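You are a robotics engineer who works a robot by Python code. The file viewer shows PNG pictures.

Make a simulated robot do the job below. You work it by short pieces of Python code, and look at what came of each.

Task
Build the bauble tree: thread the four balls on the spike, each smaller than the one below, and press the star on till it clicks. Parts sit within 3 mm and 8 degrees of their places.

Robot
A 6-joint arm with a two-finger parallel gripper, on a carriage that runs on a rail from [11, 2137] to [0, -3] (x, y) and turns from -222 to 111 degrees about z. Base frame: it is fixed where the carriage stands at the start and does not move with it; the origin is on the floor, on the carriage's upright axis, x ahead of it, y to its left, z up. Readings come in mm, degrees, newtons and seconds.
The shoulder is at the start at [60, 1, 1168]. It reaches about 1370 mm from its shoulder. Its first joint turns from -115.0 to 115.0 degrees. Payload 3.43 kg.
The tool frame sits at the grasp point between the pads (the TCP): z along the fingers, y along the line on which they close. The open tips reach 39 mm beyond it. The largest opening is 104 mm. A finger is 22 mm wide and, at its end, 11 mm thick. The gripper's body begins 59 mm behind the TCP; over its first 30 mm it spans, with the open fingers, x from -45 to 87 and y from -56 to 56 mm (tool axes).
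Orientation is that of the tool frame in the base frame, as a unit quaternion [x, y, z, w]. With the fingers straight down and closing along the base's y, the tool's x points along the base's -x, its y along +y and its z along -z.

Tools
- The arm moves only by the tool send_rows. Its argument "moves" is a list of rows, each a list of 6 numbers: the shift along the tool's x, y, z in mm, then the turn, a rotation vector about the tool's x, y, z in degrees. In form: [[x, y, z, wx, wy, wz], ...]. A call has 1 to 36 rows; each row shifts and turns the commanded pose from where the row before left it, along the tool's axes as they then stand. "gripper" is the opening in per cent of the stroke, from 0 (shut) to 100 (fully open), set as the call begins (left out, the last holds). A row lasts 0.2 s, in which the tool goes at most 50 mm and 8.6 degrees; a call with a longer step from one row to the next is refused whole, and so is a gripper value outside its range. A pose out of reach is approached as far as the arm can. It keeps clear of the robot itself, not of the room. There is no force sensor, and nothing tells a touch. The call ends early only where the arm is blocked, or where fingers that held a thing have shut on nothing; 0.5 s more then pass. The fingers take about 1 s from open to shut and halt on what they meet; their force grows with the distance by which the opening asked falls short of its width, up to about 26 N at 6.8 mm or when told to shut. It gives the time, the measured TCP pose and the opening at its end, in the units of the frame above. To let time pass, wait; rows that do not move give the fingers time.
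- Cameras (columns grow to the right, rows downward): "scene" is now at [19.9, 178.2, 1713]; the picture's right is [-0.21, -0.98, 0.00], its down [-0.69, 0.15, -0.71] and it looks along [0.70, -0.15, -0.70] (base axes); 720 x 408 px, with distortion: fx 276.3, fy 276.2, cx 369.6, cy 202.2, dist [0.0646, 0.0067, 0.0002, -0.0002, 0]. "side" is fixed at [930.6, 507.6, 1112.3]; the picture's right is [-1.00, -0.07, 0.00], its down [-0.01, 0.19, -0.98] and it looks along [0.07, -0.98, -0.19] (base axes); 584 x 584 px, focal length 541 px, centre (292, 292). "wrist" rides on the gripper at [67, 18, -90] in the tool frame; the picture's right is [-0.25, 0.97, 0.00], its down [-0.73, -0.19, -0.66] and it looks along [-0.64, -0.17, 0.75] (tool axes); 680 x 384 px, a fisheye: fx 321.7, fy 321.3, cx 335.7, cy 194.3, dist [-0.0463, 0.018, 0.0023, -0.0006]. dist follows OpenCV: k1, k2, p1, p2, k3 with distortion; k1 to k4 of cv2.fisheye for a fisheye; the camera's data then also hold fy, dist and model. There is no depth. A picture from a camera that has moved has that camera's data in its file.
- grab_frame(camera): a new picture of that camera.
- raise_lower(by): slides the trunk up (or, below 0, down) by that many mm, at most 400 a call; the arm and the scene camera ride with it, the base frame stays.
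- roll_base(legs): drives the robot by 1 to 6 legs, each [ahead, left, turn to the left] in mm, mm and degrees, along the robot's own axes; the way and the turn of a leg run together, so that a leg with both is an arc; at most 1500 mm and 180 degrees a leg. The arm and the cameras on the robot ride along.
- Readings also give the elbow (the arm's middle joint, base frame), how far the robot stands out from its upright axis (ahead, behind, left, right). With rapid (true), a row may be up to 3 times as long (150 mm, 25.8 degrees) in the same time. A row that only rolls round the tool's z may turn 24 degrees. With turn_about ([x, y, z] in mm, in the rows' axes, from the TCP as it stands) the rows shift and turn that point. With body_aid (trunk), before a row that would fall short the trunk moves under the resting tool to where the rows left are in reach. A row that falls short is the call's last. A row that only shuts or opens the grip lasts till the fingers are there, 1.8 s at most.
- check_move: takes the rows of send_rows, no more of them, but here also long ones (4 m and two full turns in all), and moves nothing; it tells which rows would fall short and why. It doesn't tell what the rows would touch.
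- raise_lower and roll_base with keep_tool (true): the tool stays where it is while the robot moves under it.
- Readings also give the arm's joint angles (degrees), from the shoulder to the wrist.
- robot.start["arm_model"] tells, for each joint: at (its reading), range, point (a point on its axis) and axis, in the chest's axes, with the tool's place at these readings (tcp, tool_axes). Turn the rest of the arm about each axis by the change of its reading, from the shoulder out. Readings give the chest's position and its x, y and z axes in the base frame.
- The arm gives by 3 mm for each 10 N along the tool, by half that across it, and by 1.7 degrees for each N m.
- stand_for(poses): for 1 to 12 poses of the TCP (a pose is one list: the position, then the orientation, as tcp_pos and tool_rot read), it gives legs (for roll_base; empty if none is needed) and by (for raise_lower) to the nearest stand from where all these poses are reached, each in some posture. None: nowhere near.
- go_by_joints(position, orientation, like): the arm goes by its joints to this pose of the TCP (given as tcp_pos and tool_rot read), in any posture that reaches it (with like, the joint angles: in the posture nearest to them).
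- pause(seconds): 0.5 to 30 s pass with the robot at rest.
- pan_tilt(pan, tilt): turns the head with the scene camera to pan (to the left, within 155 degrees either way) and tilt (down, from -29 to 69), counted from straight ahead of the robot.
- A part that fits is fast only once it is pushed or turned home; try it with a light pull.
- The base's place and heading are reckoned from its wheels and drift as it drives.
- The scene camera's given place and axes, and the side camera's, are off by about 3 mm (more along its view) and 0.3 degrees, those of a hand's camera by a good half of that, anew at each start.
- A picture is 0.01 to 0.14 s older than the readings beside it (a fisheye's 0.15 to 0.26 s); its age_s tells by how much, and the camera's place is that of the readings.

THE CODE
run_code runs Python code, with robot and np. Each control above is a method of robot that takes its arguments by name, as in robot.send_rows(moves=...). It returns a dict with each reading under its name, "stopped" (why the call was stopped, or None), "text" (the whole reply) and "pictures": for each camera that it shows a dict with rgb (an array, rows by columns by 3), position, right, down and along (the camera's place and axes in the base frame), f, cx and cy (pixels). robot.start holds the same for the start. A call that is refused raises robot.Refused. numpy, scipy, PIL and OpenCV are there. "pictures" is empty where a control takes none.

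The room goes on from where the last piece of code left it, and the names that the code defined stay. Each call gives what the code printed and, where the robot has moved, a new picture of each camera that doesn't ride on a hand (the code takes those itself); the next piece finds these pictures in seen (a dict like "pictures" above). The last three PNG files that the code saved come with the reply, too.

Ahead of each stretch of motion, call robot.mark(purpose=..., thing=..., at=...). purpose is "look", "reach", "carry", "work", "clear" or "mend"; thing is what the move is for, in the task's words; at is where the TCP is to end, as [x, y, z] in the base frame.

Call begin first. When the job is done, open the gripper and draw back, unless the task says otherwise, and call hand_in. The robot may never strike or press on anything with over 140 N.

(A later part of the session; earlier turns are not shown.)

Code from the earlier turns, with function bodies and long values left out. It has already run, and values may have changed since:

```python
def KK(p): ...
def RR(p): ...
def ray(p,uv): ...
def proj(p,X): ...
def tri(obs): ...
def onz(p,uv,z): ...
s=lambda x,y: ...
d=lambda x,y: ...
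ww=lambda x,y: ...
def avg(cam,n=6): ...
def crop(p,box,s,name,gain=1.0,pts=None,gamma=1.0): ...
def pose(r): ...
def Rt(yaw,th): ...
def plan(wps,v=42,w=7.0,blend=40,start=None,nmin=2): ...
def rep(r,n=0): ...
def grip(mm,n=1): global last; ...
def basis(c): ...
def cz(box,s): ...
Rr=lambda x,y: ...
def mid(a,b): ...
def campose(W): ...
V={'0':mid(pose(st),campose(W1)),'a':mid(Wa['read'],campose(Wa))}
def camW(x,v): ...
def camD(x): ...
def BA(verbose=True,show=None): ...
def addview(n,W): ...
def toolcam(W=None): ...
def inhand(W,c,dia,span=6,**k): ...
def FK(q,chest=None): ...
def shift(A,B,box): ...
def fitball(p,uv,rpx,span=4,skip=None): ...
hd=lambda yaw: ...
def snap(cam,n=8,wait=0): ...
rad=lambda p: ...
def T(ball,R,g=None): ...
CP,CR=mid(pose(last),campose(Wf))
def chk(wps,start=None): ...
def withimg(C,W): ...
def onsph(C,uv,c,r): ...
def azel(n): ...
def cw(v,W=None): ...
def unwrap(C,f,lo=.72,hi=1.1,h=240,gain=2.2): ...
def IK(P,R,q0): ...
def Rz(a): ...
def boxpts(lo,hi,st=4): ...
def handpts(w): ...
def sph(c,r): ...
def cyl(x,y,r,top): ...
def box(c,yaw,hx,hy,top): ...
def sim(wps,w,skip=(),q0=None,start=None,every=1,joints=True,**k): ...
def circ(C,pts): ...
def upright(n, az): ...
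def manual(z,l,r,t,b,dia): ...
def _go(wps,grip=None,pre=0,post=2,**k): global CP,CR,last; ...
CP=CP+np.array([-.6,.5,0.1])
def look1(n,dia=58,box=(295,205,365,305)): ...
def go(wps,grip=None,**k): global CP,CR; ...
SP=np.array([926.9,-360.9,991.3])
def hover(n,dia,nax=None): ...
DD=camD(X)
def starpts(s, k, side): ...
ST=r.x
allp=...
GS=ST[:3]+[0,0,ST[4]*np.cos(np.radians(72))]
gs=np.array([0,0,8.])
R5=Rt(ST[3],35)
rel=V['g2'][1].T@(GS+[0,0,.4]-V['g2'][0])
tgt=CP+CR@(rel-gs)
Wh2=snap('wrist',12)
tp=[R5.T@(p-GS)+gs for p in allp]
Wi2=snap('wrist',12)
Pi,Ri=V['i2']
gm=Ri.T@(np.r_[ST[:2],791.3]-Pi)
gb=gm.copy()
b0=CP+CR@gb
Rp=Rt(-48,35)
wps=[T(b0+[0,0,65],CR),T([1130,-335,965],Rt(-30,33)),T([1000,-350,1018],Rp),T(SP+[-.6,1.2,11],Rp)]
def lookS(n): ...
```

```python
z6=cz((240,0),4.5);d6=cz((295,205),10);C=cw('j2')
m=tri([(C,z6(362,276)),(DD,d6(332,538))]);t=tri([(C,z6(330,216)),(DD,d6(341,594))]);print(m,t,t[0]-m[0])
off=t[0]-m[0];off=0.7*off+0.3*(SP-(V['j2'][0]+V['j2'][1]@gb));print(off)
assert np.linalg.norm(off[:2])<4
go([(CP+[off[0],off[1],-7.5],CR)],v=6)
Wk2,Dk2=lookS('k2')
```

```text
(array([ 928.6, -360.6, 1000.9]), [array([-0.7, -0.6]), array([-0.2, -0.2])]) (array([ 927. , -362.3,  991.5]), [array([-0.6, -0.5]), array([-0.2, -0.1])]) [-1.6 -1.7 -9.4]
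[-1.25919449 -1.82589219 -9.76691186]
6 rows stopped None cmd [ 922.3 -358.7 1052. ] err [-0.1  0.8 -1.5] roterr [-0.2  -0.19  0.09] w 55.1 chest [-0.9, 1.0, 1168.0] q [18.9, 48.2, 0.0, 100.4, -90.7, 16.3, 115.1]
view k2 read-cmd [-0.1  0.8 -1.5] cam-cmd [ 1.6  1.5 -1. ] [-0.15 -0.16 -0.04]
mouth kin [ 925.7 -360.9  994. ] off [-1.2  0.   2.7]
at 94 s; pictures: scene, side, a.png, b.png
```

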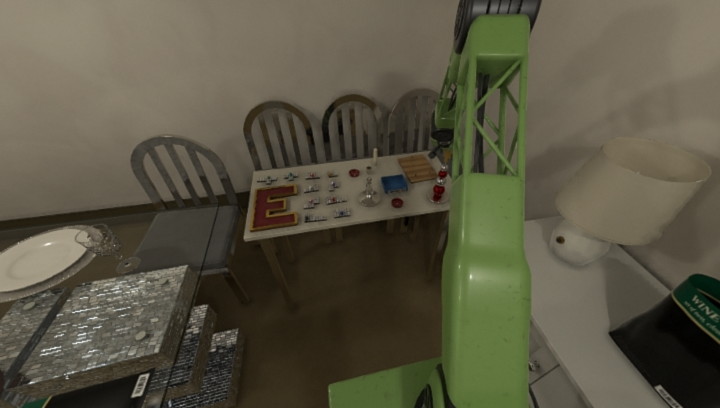

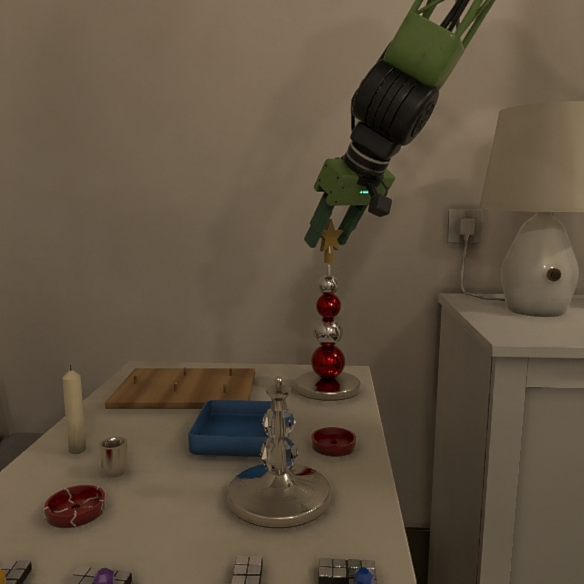

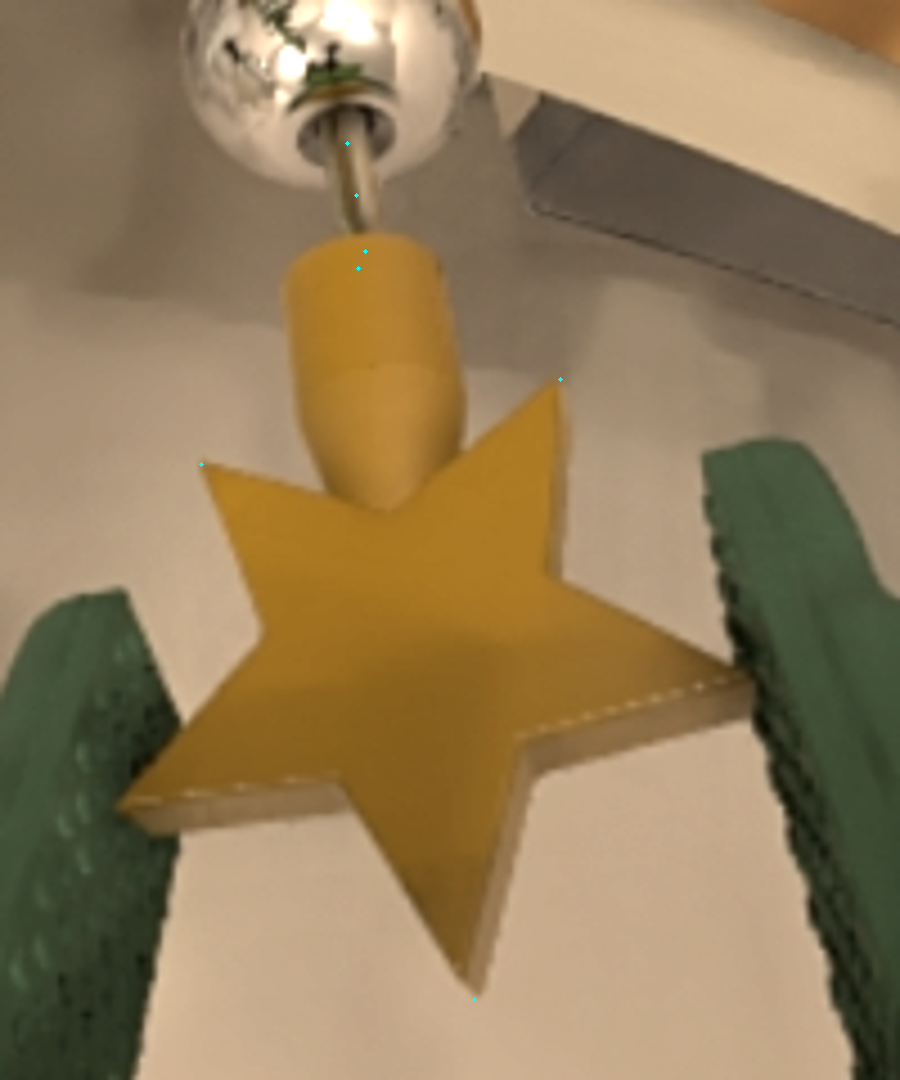

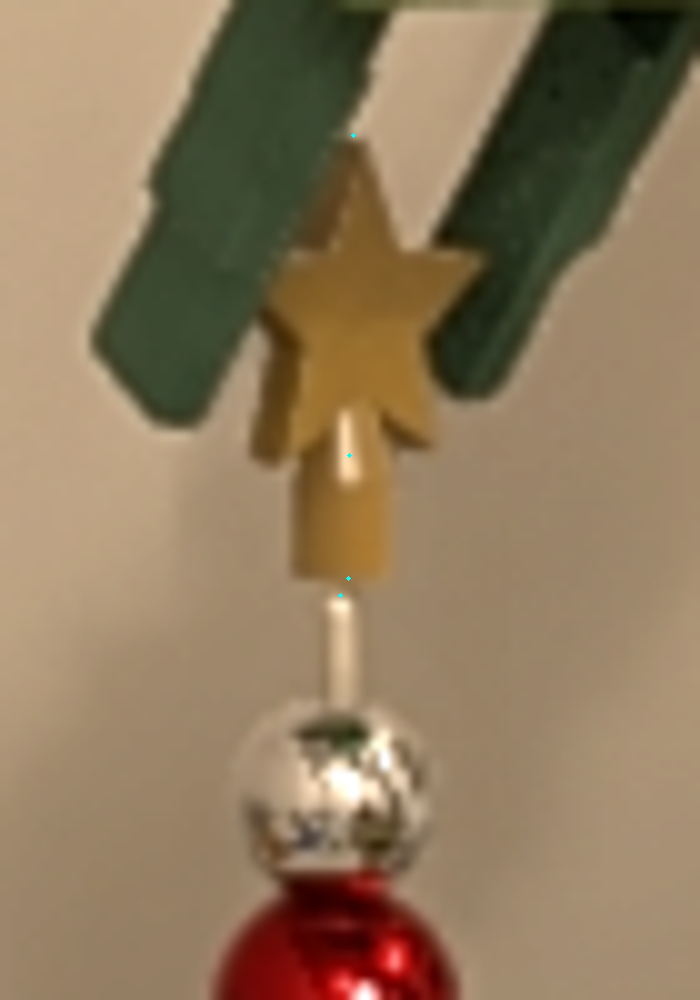

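```python
robot.mark(purpose='work',thing='star',at=list(CP+[0,0,-19]))
z0=CP[2]
go([(CP+[.1,.3,-18],CR)],v=6)
Wl2,Dl2=lookS('l2')
def starstate(W,D):
    print('star in hand px',shift(Wk2,W,(284,78,370,150)),'star side px',shift(Dk2,D,(322,238,340,256)),'hand side px',shift(Dk2,D,(322,160,375,200)),'tree',shift(Dk2,D,(312,292,346,320)),'foot',shift(Dk2,D,(290,368,365,402)))
starstate(Wl2,Dl2)
```

```text
8 rows stopped None cmd [ 922.4 -358.4 1034. ] err [ 1.3 -0.3 -1.7] roterr [-0.03 -0.15  0.01] w 55.1 chest [-1.0, 1.2, 1168.0] q [19.0, 49.3, 0.0, 100.5, -95.4, 16.1, 120.0]
view l2 read-cmd [ 1.3 -0.3 -1.7] cam-cmd [ 1.2 -0.  -1.6] [ 0.07 -0.21  0.04]
mouth kin [ 926.1 -361.3  975.7] off [ -0.8  -0.4 -15.6]
star in hand px (0.988, array([0.02, 0.03])) star side px (0.412, array([-3.35,  2.59])) hand side px (0.433, array([2.9 , 3.43])) tree (0.997, array([-0.02, -0.01])) foot (0.997, array([-0.04, -0.02]))
at 96 s; pictures: scene, side, a.png, b.png
```

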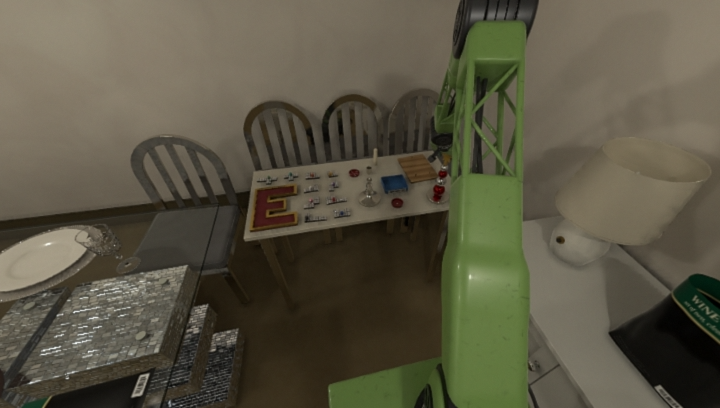

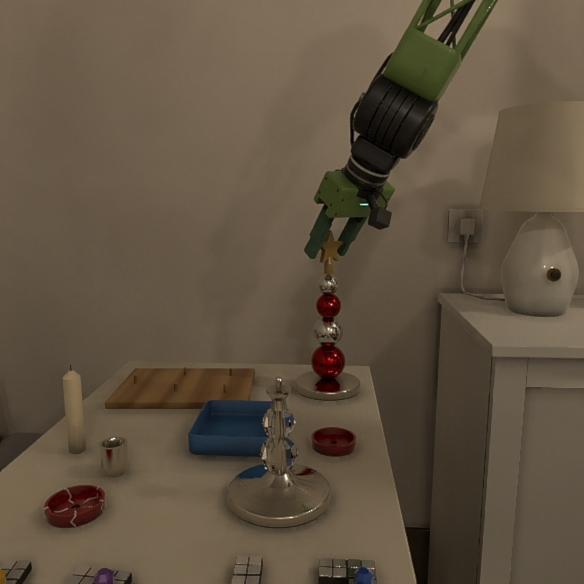

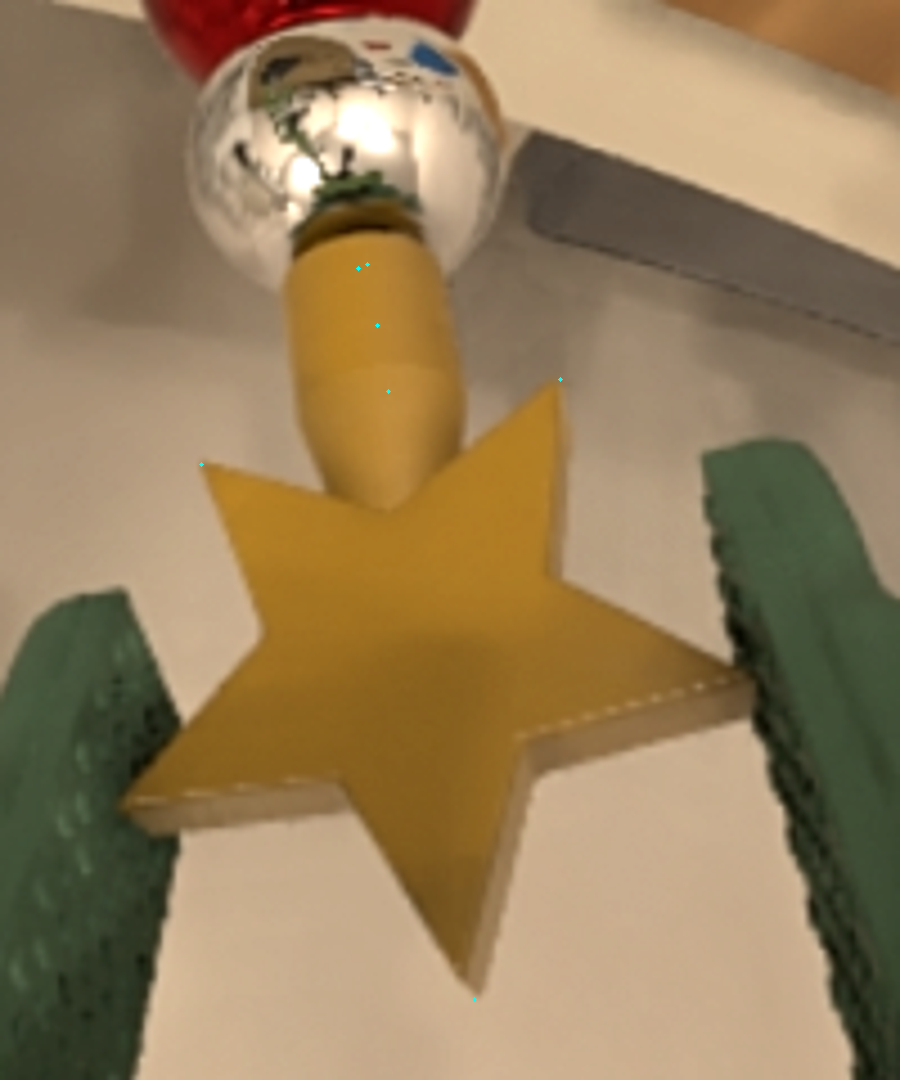

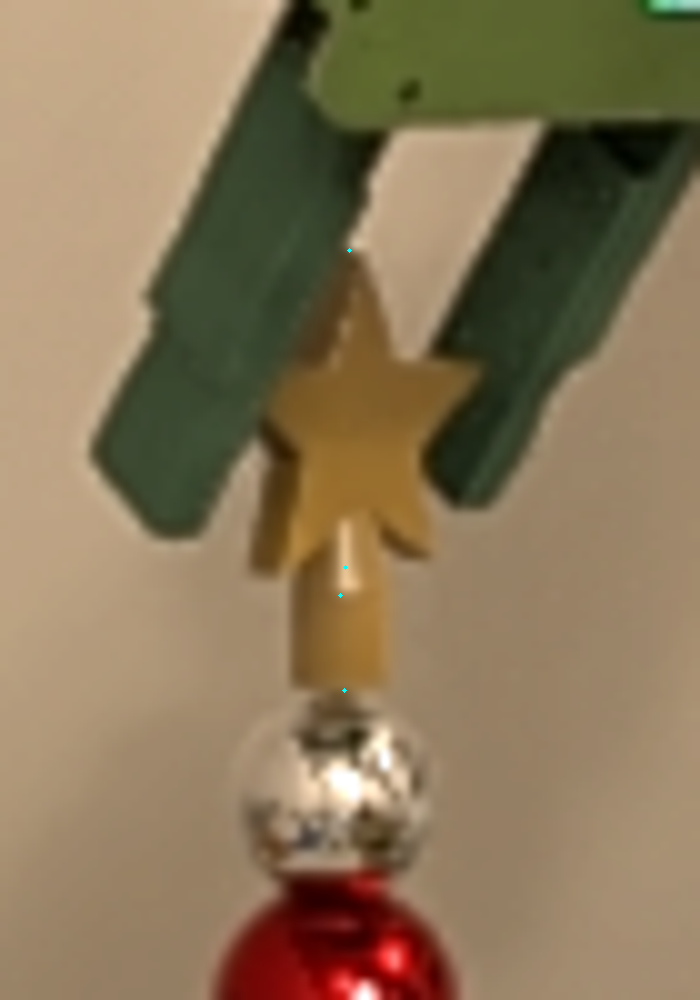

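```python
def starstate(W,D):
    print('star in hand px',shift(Wl2,W,(284,78,370,150)),'\nstar side px',shift(Dl2,D,(322,250,337,270)),'hand side px',shift(Dl2,D,(322,175,375,215)),'\ntree',shift(Dl2,D,(312,292,346,320)),'foot',shift(Dl2,D,(290,368,365,402)))
go([(CP+[0,0,-5.5],CR)],v=3)
Wm2,Dm2=lookS('m2');starstate(Wm2,Dm2)
```

```text
6 rows stopped None cmd [ 922.4 -358.4 1028.5] err [ 0.8 -0.2  3.2] roterr [-0.18 -0.32  0.23] w 55.1 chest [-1.3, 1.4, 1168.0] q [18.9, 49.4, 0.0, 100.6, -96.4, 16.3, 121.0]
view m2 read-cmd [ 0.8 -0.2  3.2] cam-cmd [ 0.1 -0.3  3.3] [-0.11 -0.42  0.07]
mouth kin [ 925.7 -361.5  973.5] off [ -1.2  -0.6 -17.8]
star in hand px (0.991, array([-0.17, -0.08])) 
star side px (0.979, array([0.02, 0.63])) hand side px (0.98, array([0.04, 0.79])) 
tree (0.964, array([ 0.01, -0.07])) foot (0.991, array([-0.01, -0.1 ]))
at 97 s; pictures: scene, side, a.png, b.png
```

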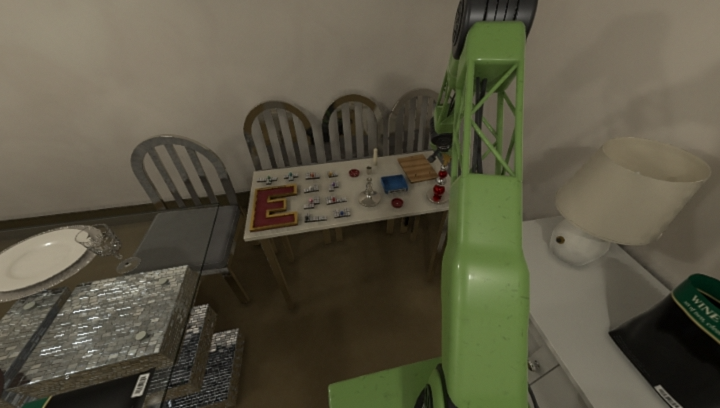

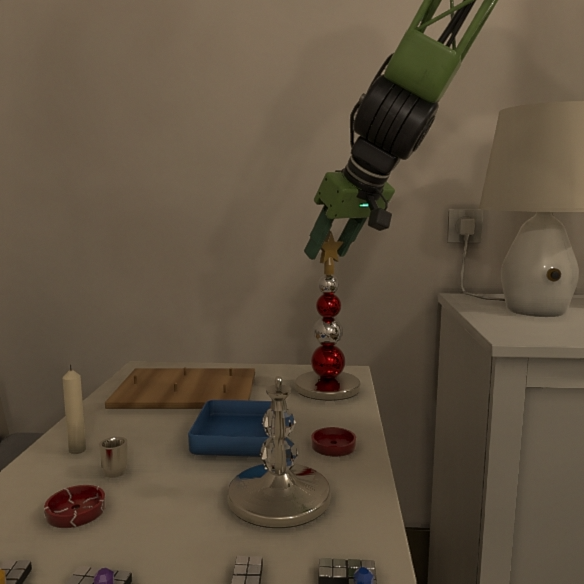

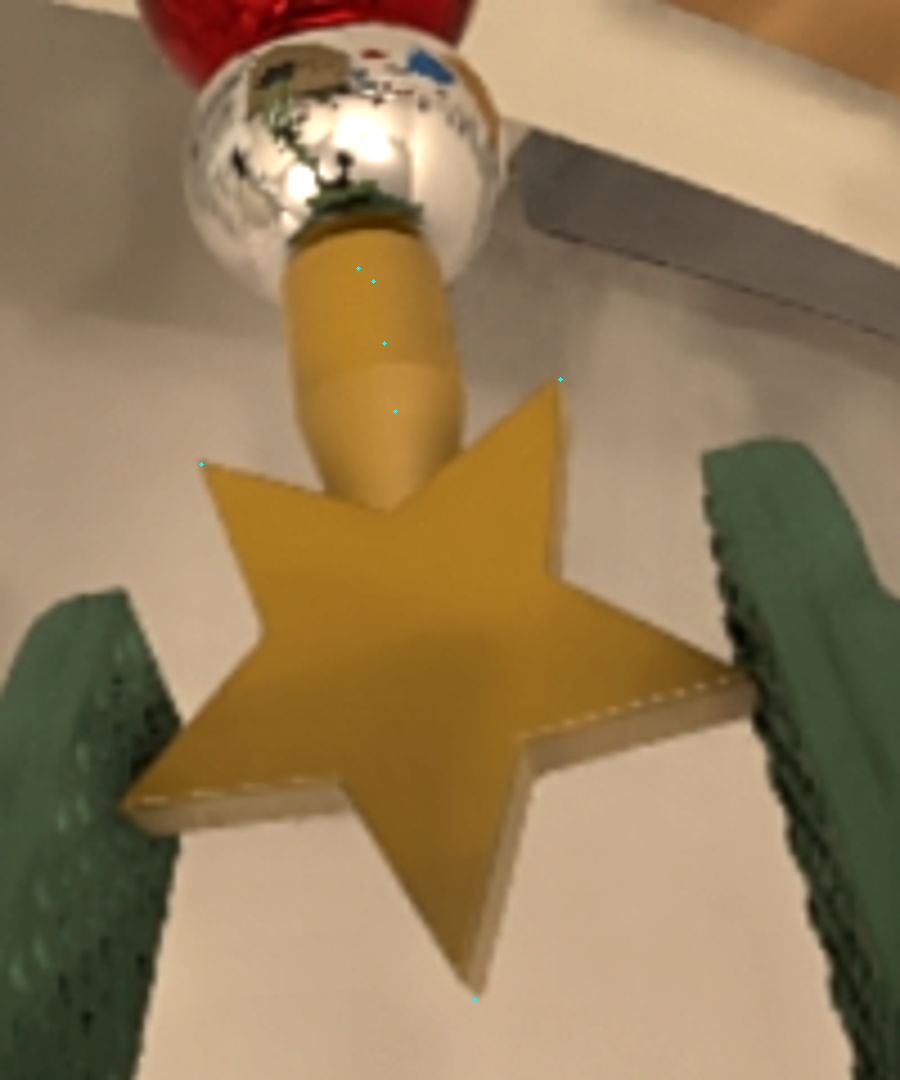

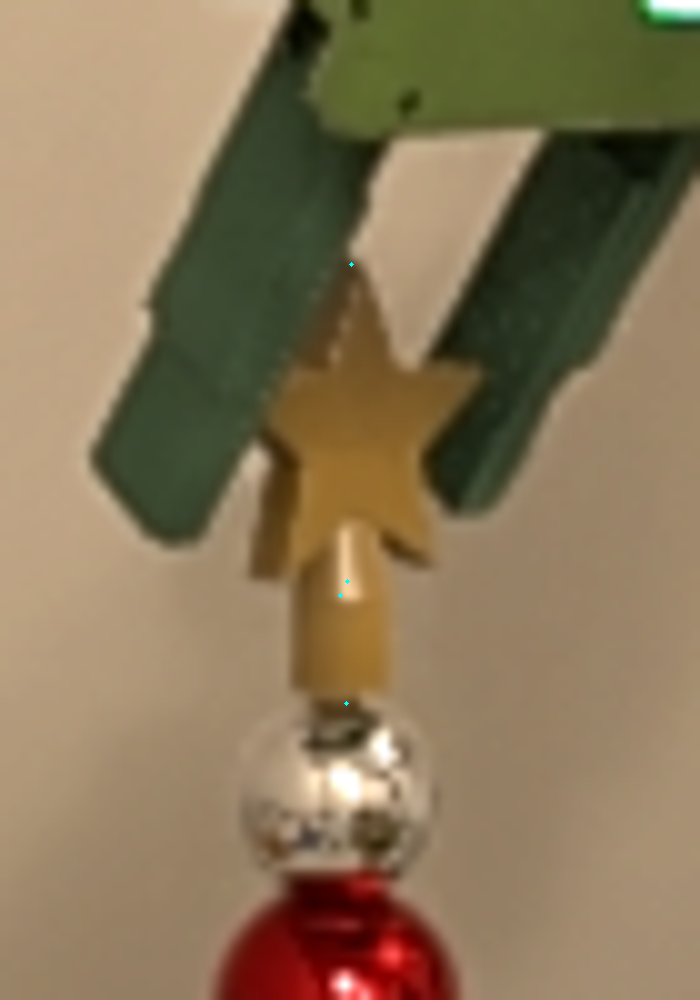

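```python
go([(CP+[0,0,-3],CR)],v=3)
Wn2,Dn2=lookS('n2');starstate(Wn2,Dn2)
```

```text
5 rows stopped None cmd [ 922.4 -358.4 1025.5] err [0.9 0.1 6. ] roterr [-0.28 -0.56  0.22] w 55.1 chest [-1.5, 1.4, 1168.1] q [18.9, 49.5, 0.0, 100.7, -97.7, 16.4, 122.4]
view n2 read-cmd [0.9 0.1 6. ] cam-cmd [1.8 0.4 7. ] [-0.31 -0.69  0.05]
mouth kin [ 926.4 -361.2  972.7] off [ -0.5  -0.3 -18.6]
star in hand px (0.992, array([-0.28, -0.02])) 
star side px (0.989, array([-0.08,  0.66])) hand side px (0.988, array([0.02, 1.05])) 
tree (0.999, array([ 0.01, -0.01])) foot (0.999, array([-0.02, -0.03]))
at 98 s; pictures: scene, side, a.png, b.png
```

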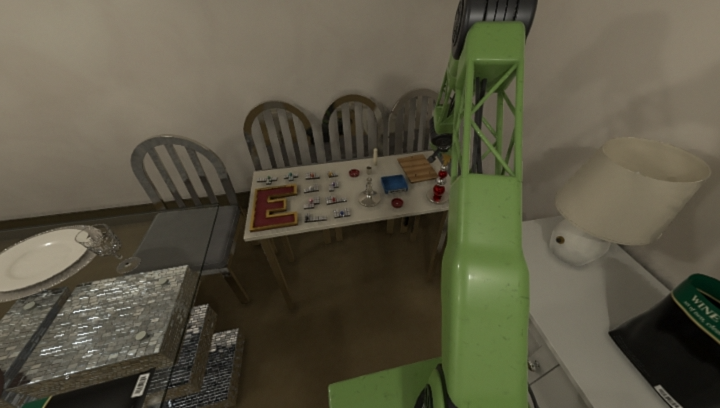

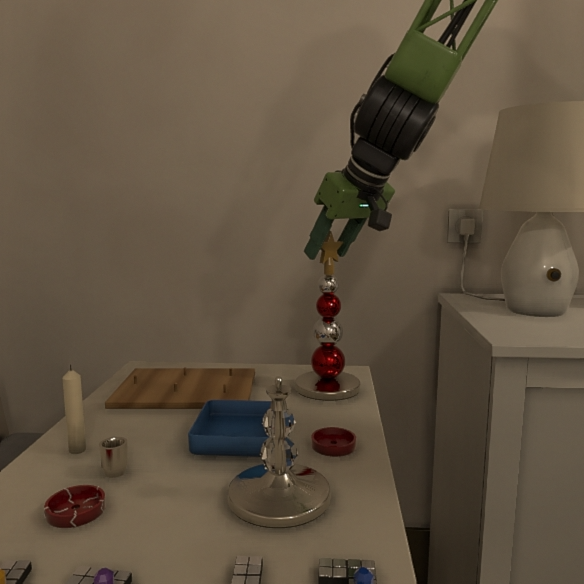

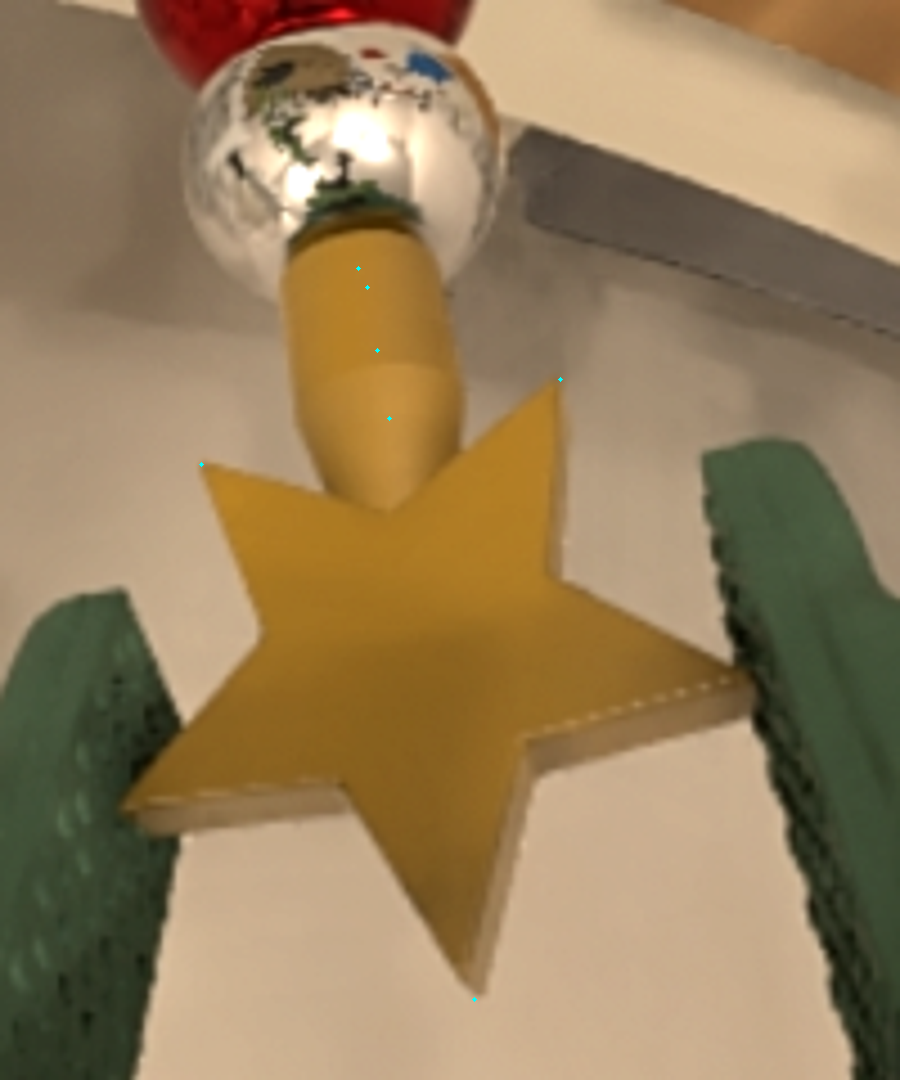

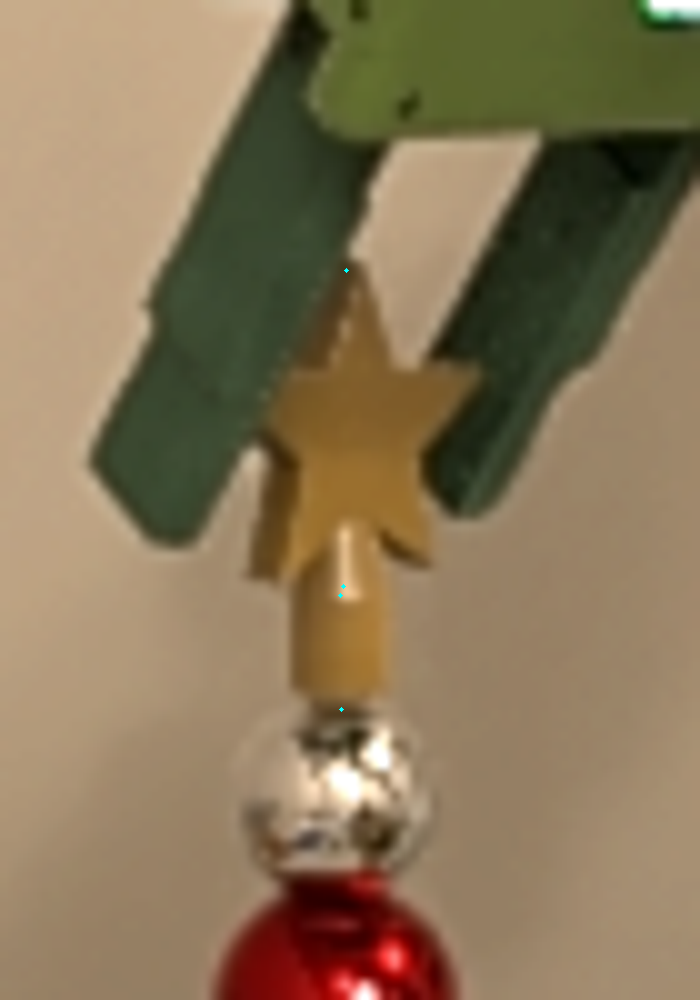

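```python
robot.mark(purpose='work',thing='star',at=list(CP+[0,0,10.5]))
go([(CP+[0,0,10.5],CR)],v=4)
Wo2,Do2=lookS('o2');starstate(Wo2,Do2)
```

```text
7 rows stopped None cmd [ 922.4 -358.4 1036. ] err [ 1.1  0.6 -0.1] roterr [-0.23 -0.34 -0.04] w 55.1 chest [-0.8, 1.1, 1168.0] q [18.9, 49.1, 0.0, 100.6, -95.5, 16.2, 120.2]
view o2 read-cmd [ 1.1  0.6 -0.1] cam-cmd [ 0.9 -0.  -0.5] [-0.09 -0.33  0.02]
mouth kin [ 926.  -361.1  978.6] off [ -0.9  -0.2 -12.7]
star in hand px (0.992, array([-0.26,  0.26])) 
star side px (0.968, array([ 0.18, -1.69])) hand side px (0.975, array([ 0.29, -1.8 ])) 
tree (0.999, array([ 0.01, -0.01])) foot (0.999, array([-0.05, -0.02]))
at 100 s; pictures: scene, side, a.png, b.png
```

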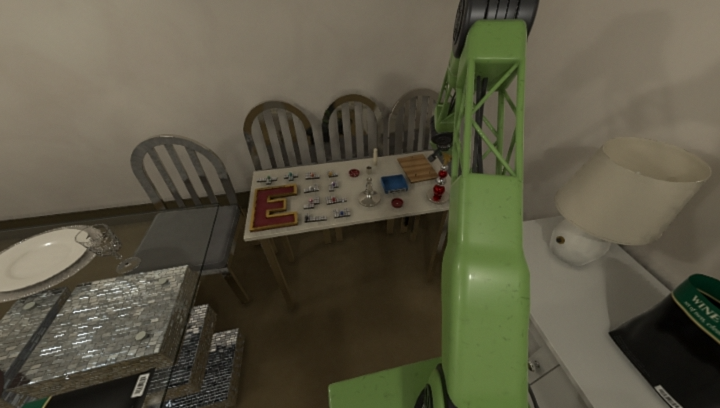

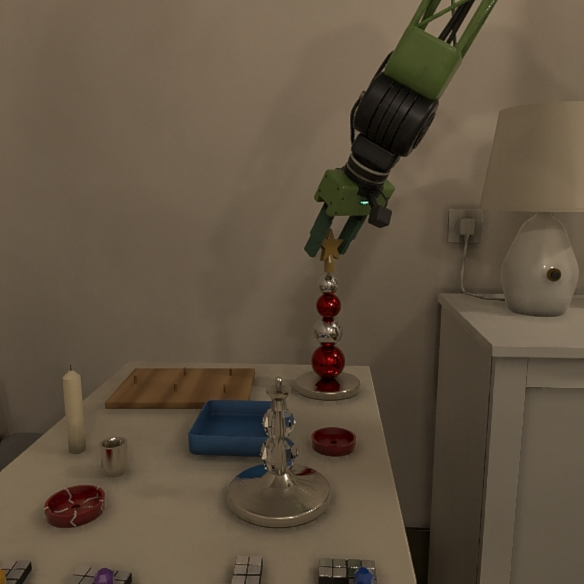

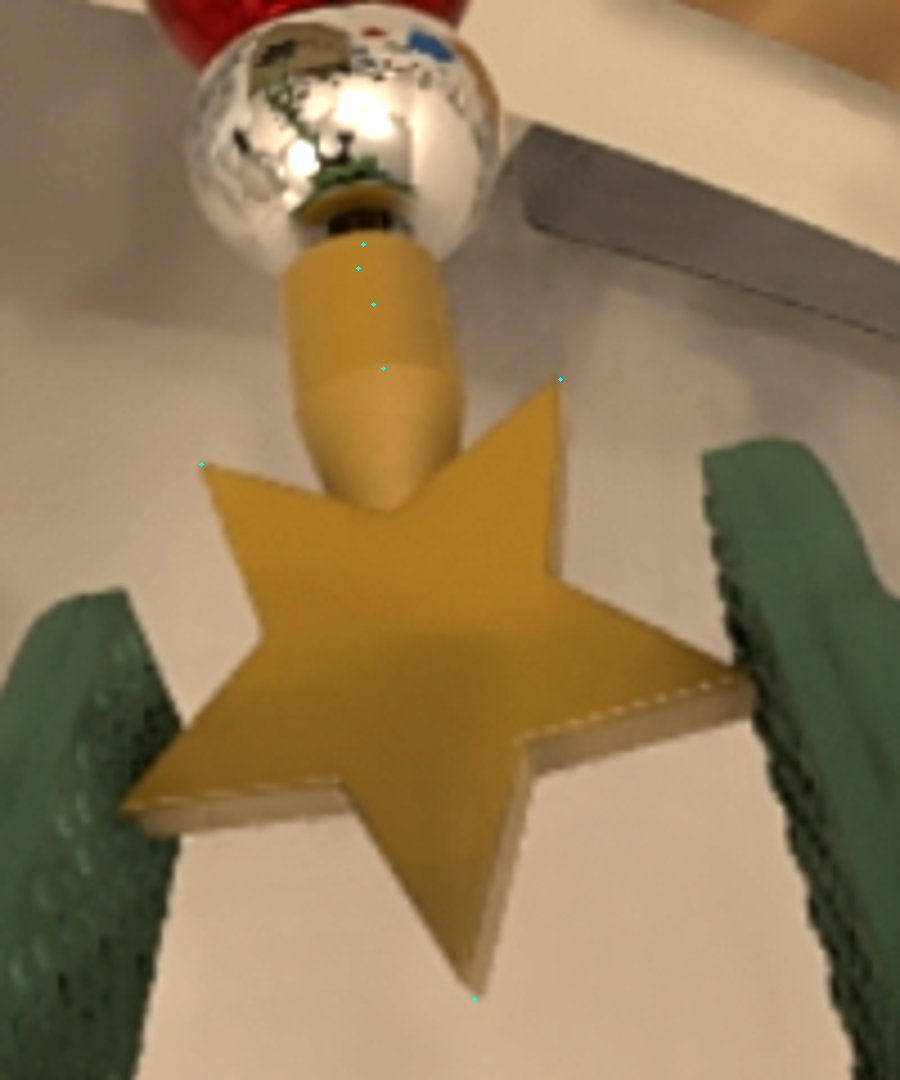

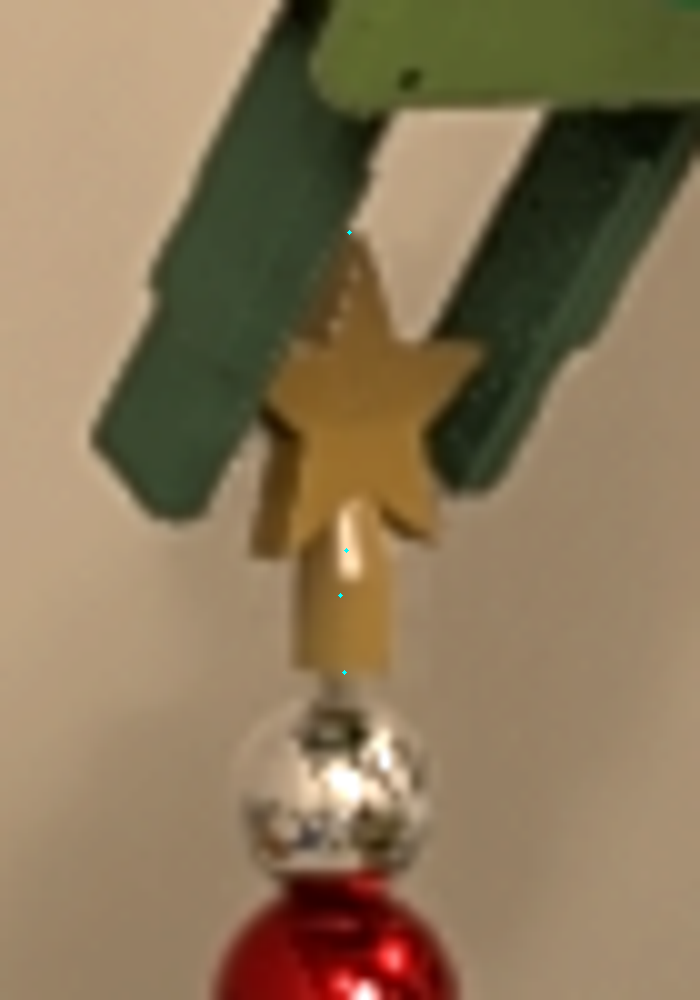

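```python
robot.mark(purpose='work',thing='star',at=list(CP+[0,0,18]))
go([(CP+[0,0,18],CR)],v=10)
Wp2,Dp2=lookS('p2')
print('vs first approach: star side',shift(Dk2,Dp2,(322,238,340,258)),'ball in wrist',shift(Wk2,Wp2,(295,15,340,48)),'star in hand',shift(Wk2,Wp2,(284,60,370,150)))
```

```text
6 rows stopped None cmd [ 922.4 -358.4 1054. ] err [-0.3 -1.9 -1.7] roterr [-0.27 -0.16 -0.04] w 55.1 chest [-0.9, 1.0, 1168.0] q [19.0, 48.0, 0.0, 100.4, -90.5, 16.2, 114.8]
view p2 read-cmd [-0.3 -1.9 -1.7] cam-cmd [ 0.4 -0.8 -2.5] [-0.13 -0.18 -0.07]
mouth kin [ 925.3 -362.2  995.4] off [-1.6 -1.3  4.1]
vs first approach: star side (0.973, array([ 0.74, -1.24])) ball in wrist (0.976, array([ 1.68, -2.69])) star in hand (0.987, array([-0.34,  0.16]))
at 101 s; pictures: scene, side, a.png, b.png
```

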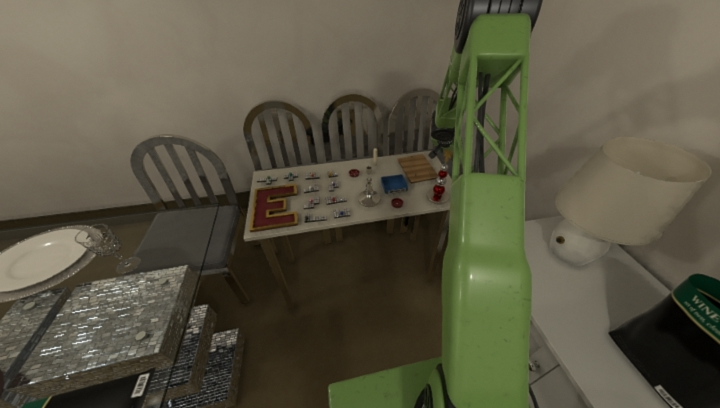

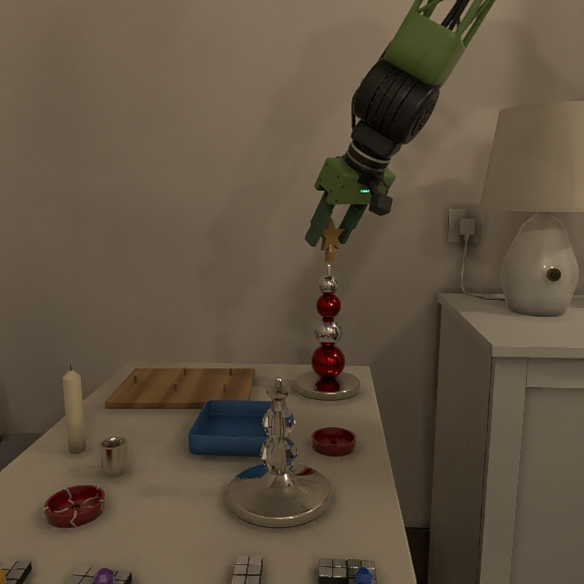

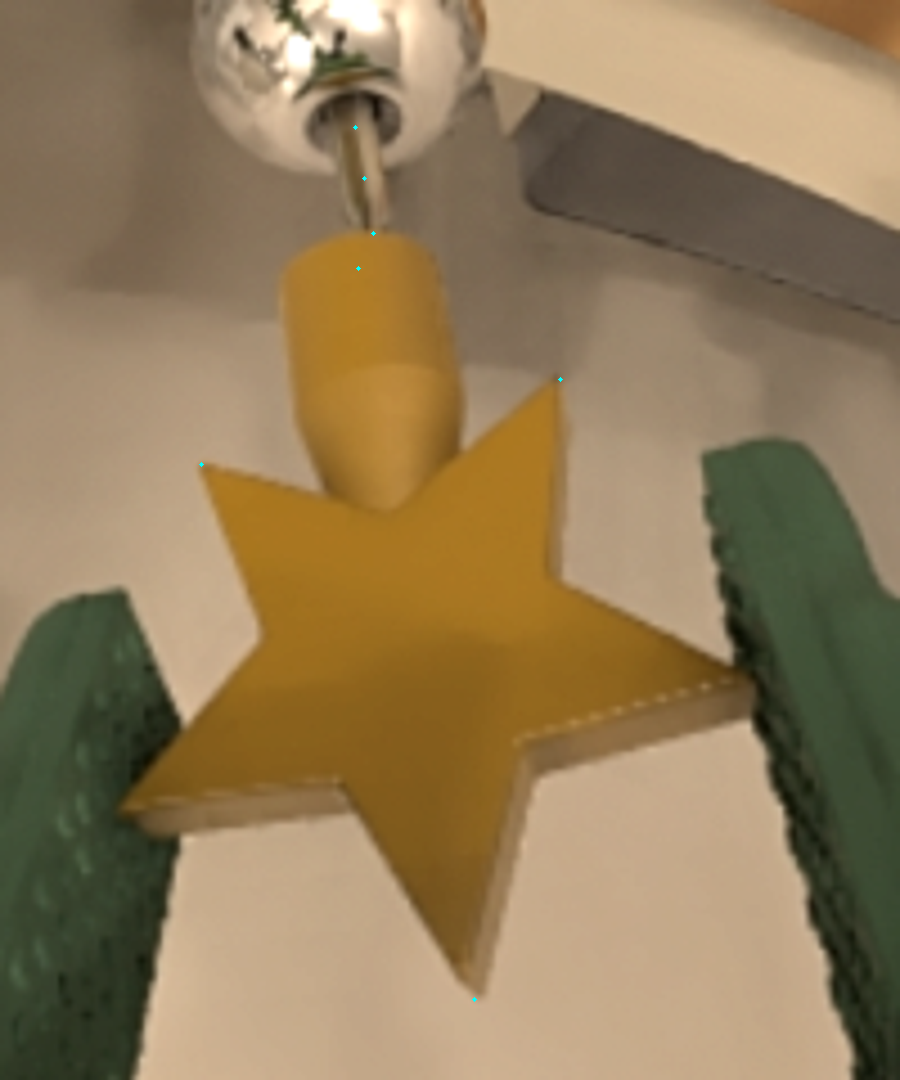

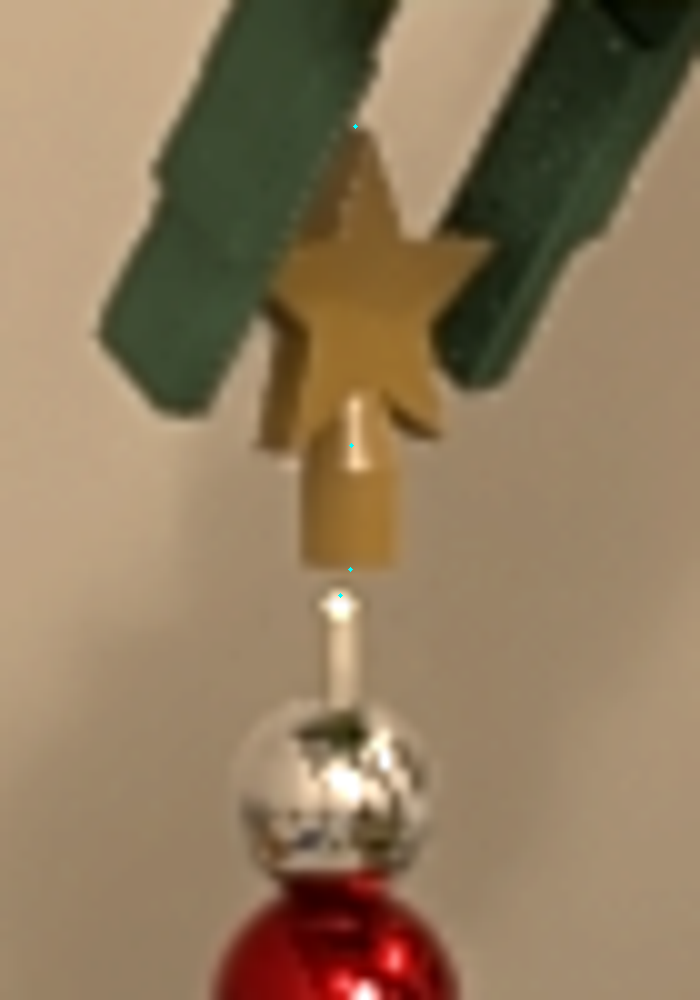

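```python
xy=CP[:2]+[.9,.9]
robot.mark(purpose='work',thing='star',at=list(np.r_[xy,1033]))
go([(np.r_[xy,1051],CR),(np.r_[xy,1024.8],CR)],v=5,blend=2)
Wq2=snap('wrist',10);Dq2=snap('side',14);starstate(Wq2,Dq2)
def rel(W,D):
    print('  star side',shift(Dq2,D,(322,250,337,270)),'hand side',shift(Dq2,D,(322,175,375,215)),'foot',shift(Dq2,D,(290,368,365,402)),'\n  wrist: ball',shift(Wq2,W,(285,2,350,35)),'stem',shift(Wq2,W,(298,58,345,100)),'far',shift(Wq2,W,(352,5,440,70)))
go([(np.r_[xy,1033.7],CR)],v=3.5)
Wr2,Dr2=lookS('r2');rel(Wr2,Dr2)
```

```text
11 rows stopped None cmd [ 923.3 -357.5 1024.8] err [-0.  -0.3  6.1] roterr [-0.22 -0.58  0.02] w 55.1 chest [-1.5, 1.4, 1168.1] q [18.9, 49.5, 0.0, 100.7, -97.9, 16.5, 122.7]
star in hand px (0.975, array([-0.11,  2.22])) 
star side px (0.981, array([-0.1 ,  0.72])) hand side px (0.98, array([0.02, 1.76])) 
tree (0.999, array([0.02, 0.  ])) foot (1.0, array([-0.01, -0.01]))
7 rows stopped None cmd [ 923.3 -357.5 1033.7] err [ 0.5 -0.4 -2.7] roterr [-0.19 -0.24 -0.05] w 55.1 chest [-0.9, 1.0, 1167.9] q [18.8, 49.5, 0.0, 100.5, -95.6, 16.4, 120.3]
view r2 read-cmd [ 0.5 -0.4 -2.7] cam-cmd [ 1.2  0.1 -2.4] [-0.19 -0.2  -0.14]
mouth kin [ 926.7 -360.5  974.8] off [ -0.2   0.4 -16.5]
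  star side (0.983, array([-0.21, -0.09])) hand side (0.978, array([-0.74, -0.42])) foot (0.995, array([-0.03, -0.03])) 
  wrist: ball (0.983, array([0.31, 0.44])) stem (0.98, array([0.09, 0.44])) far (0.997, array([0.51, 1.54]))
at 105 s; pictures: scene, side, a.png, b.png
```

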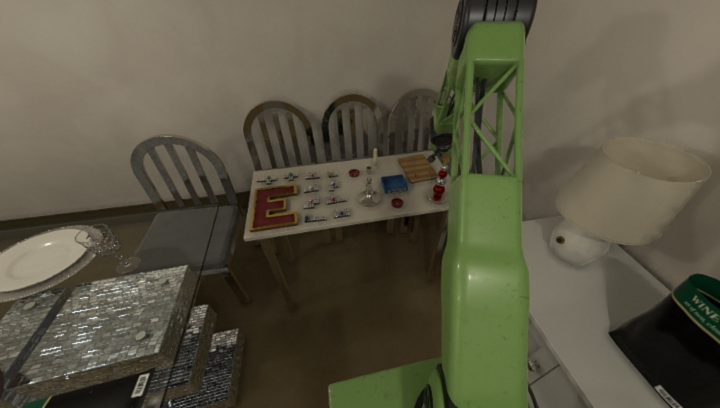

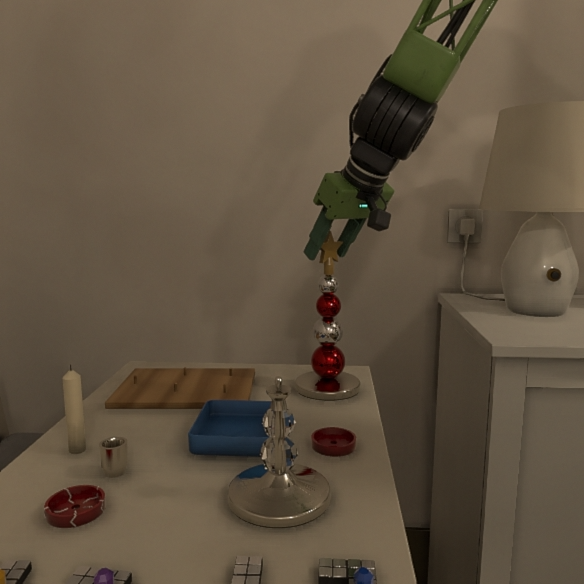

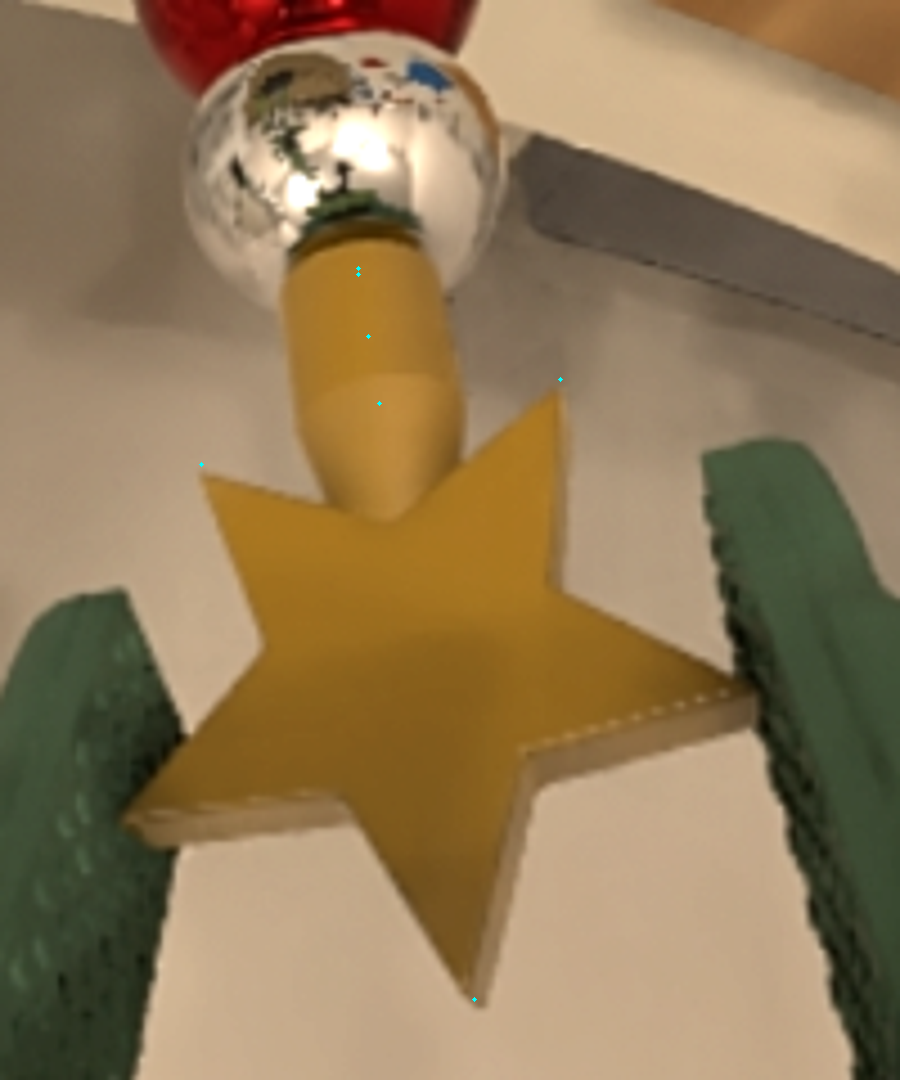

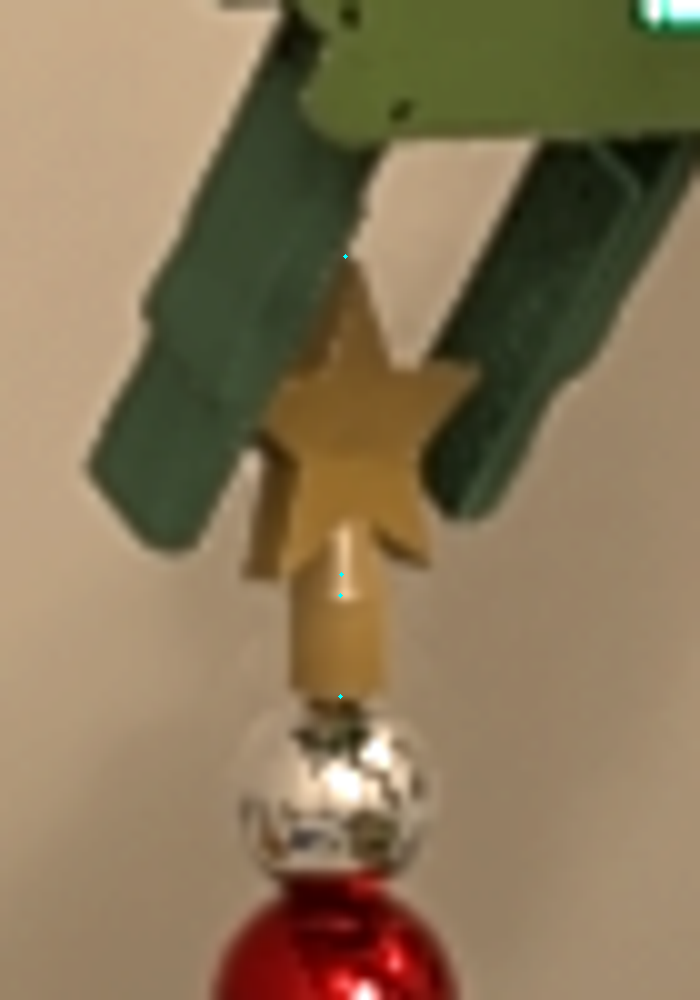

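```python
robot.mark(purpose='clear',thing='star',at=list(CP-CR[:,2]*120))
grip(72,2)
Ws2,Ds2=lookS('s2')
print('hand side',shift(Dr2,Ds2,(335,150,385,200)),shift(Dr2,Ds2,(350,70,440,150)),'star side',shift(Dr2,Ds2,(322,260,337,276)),'wrist: stem',shift(Wr2,Ws2,(298,58,345,100)),'ball',shift(Wr2,Ws2,(285,2,350,35)))
```

```text
0 rows stopped None cmd [ 923.3 -357.5 1033.7] err [ 0.6 -0.9  0.1] roterr [-0.19 -0.24 -0.05] w 71.8 chest [-1.0, 1.1, 1168.0] q [18.8, 49.4, 0.0, 100.5, -95.1, 16.4, 119.8]
view s2 read-cmd [ 0.6 -0.9  0.1] cam-cmd [ 0.3 -0.9 -0.9] [-0.13 -0.2  -0.03]
mouth kin [ 926.5 -361.   976.3] off [ -0.4  -0.1 -15. ]
hand side (0.993, array([ 0.19, -1.45])) (0.995, array([ 0.28, -1.62])) star side (0.975, array([0.17, 0.14])) wrist: stem (0.946, array([-0.97, -3.25])) ball (0.985, array([-0.65, -2.81]))
at 106 s; pictures: scene, side, a.png, b.png
```

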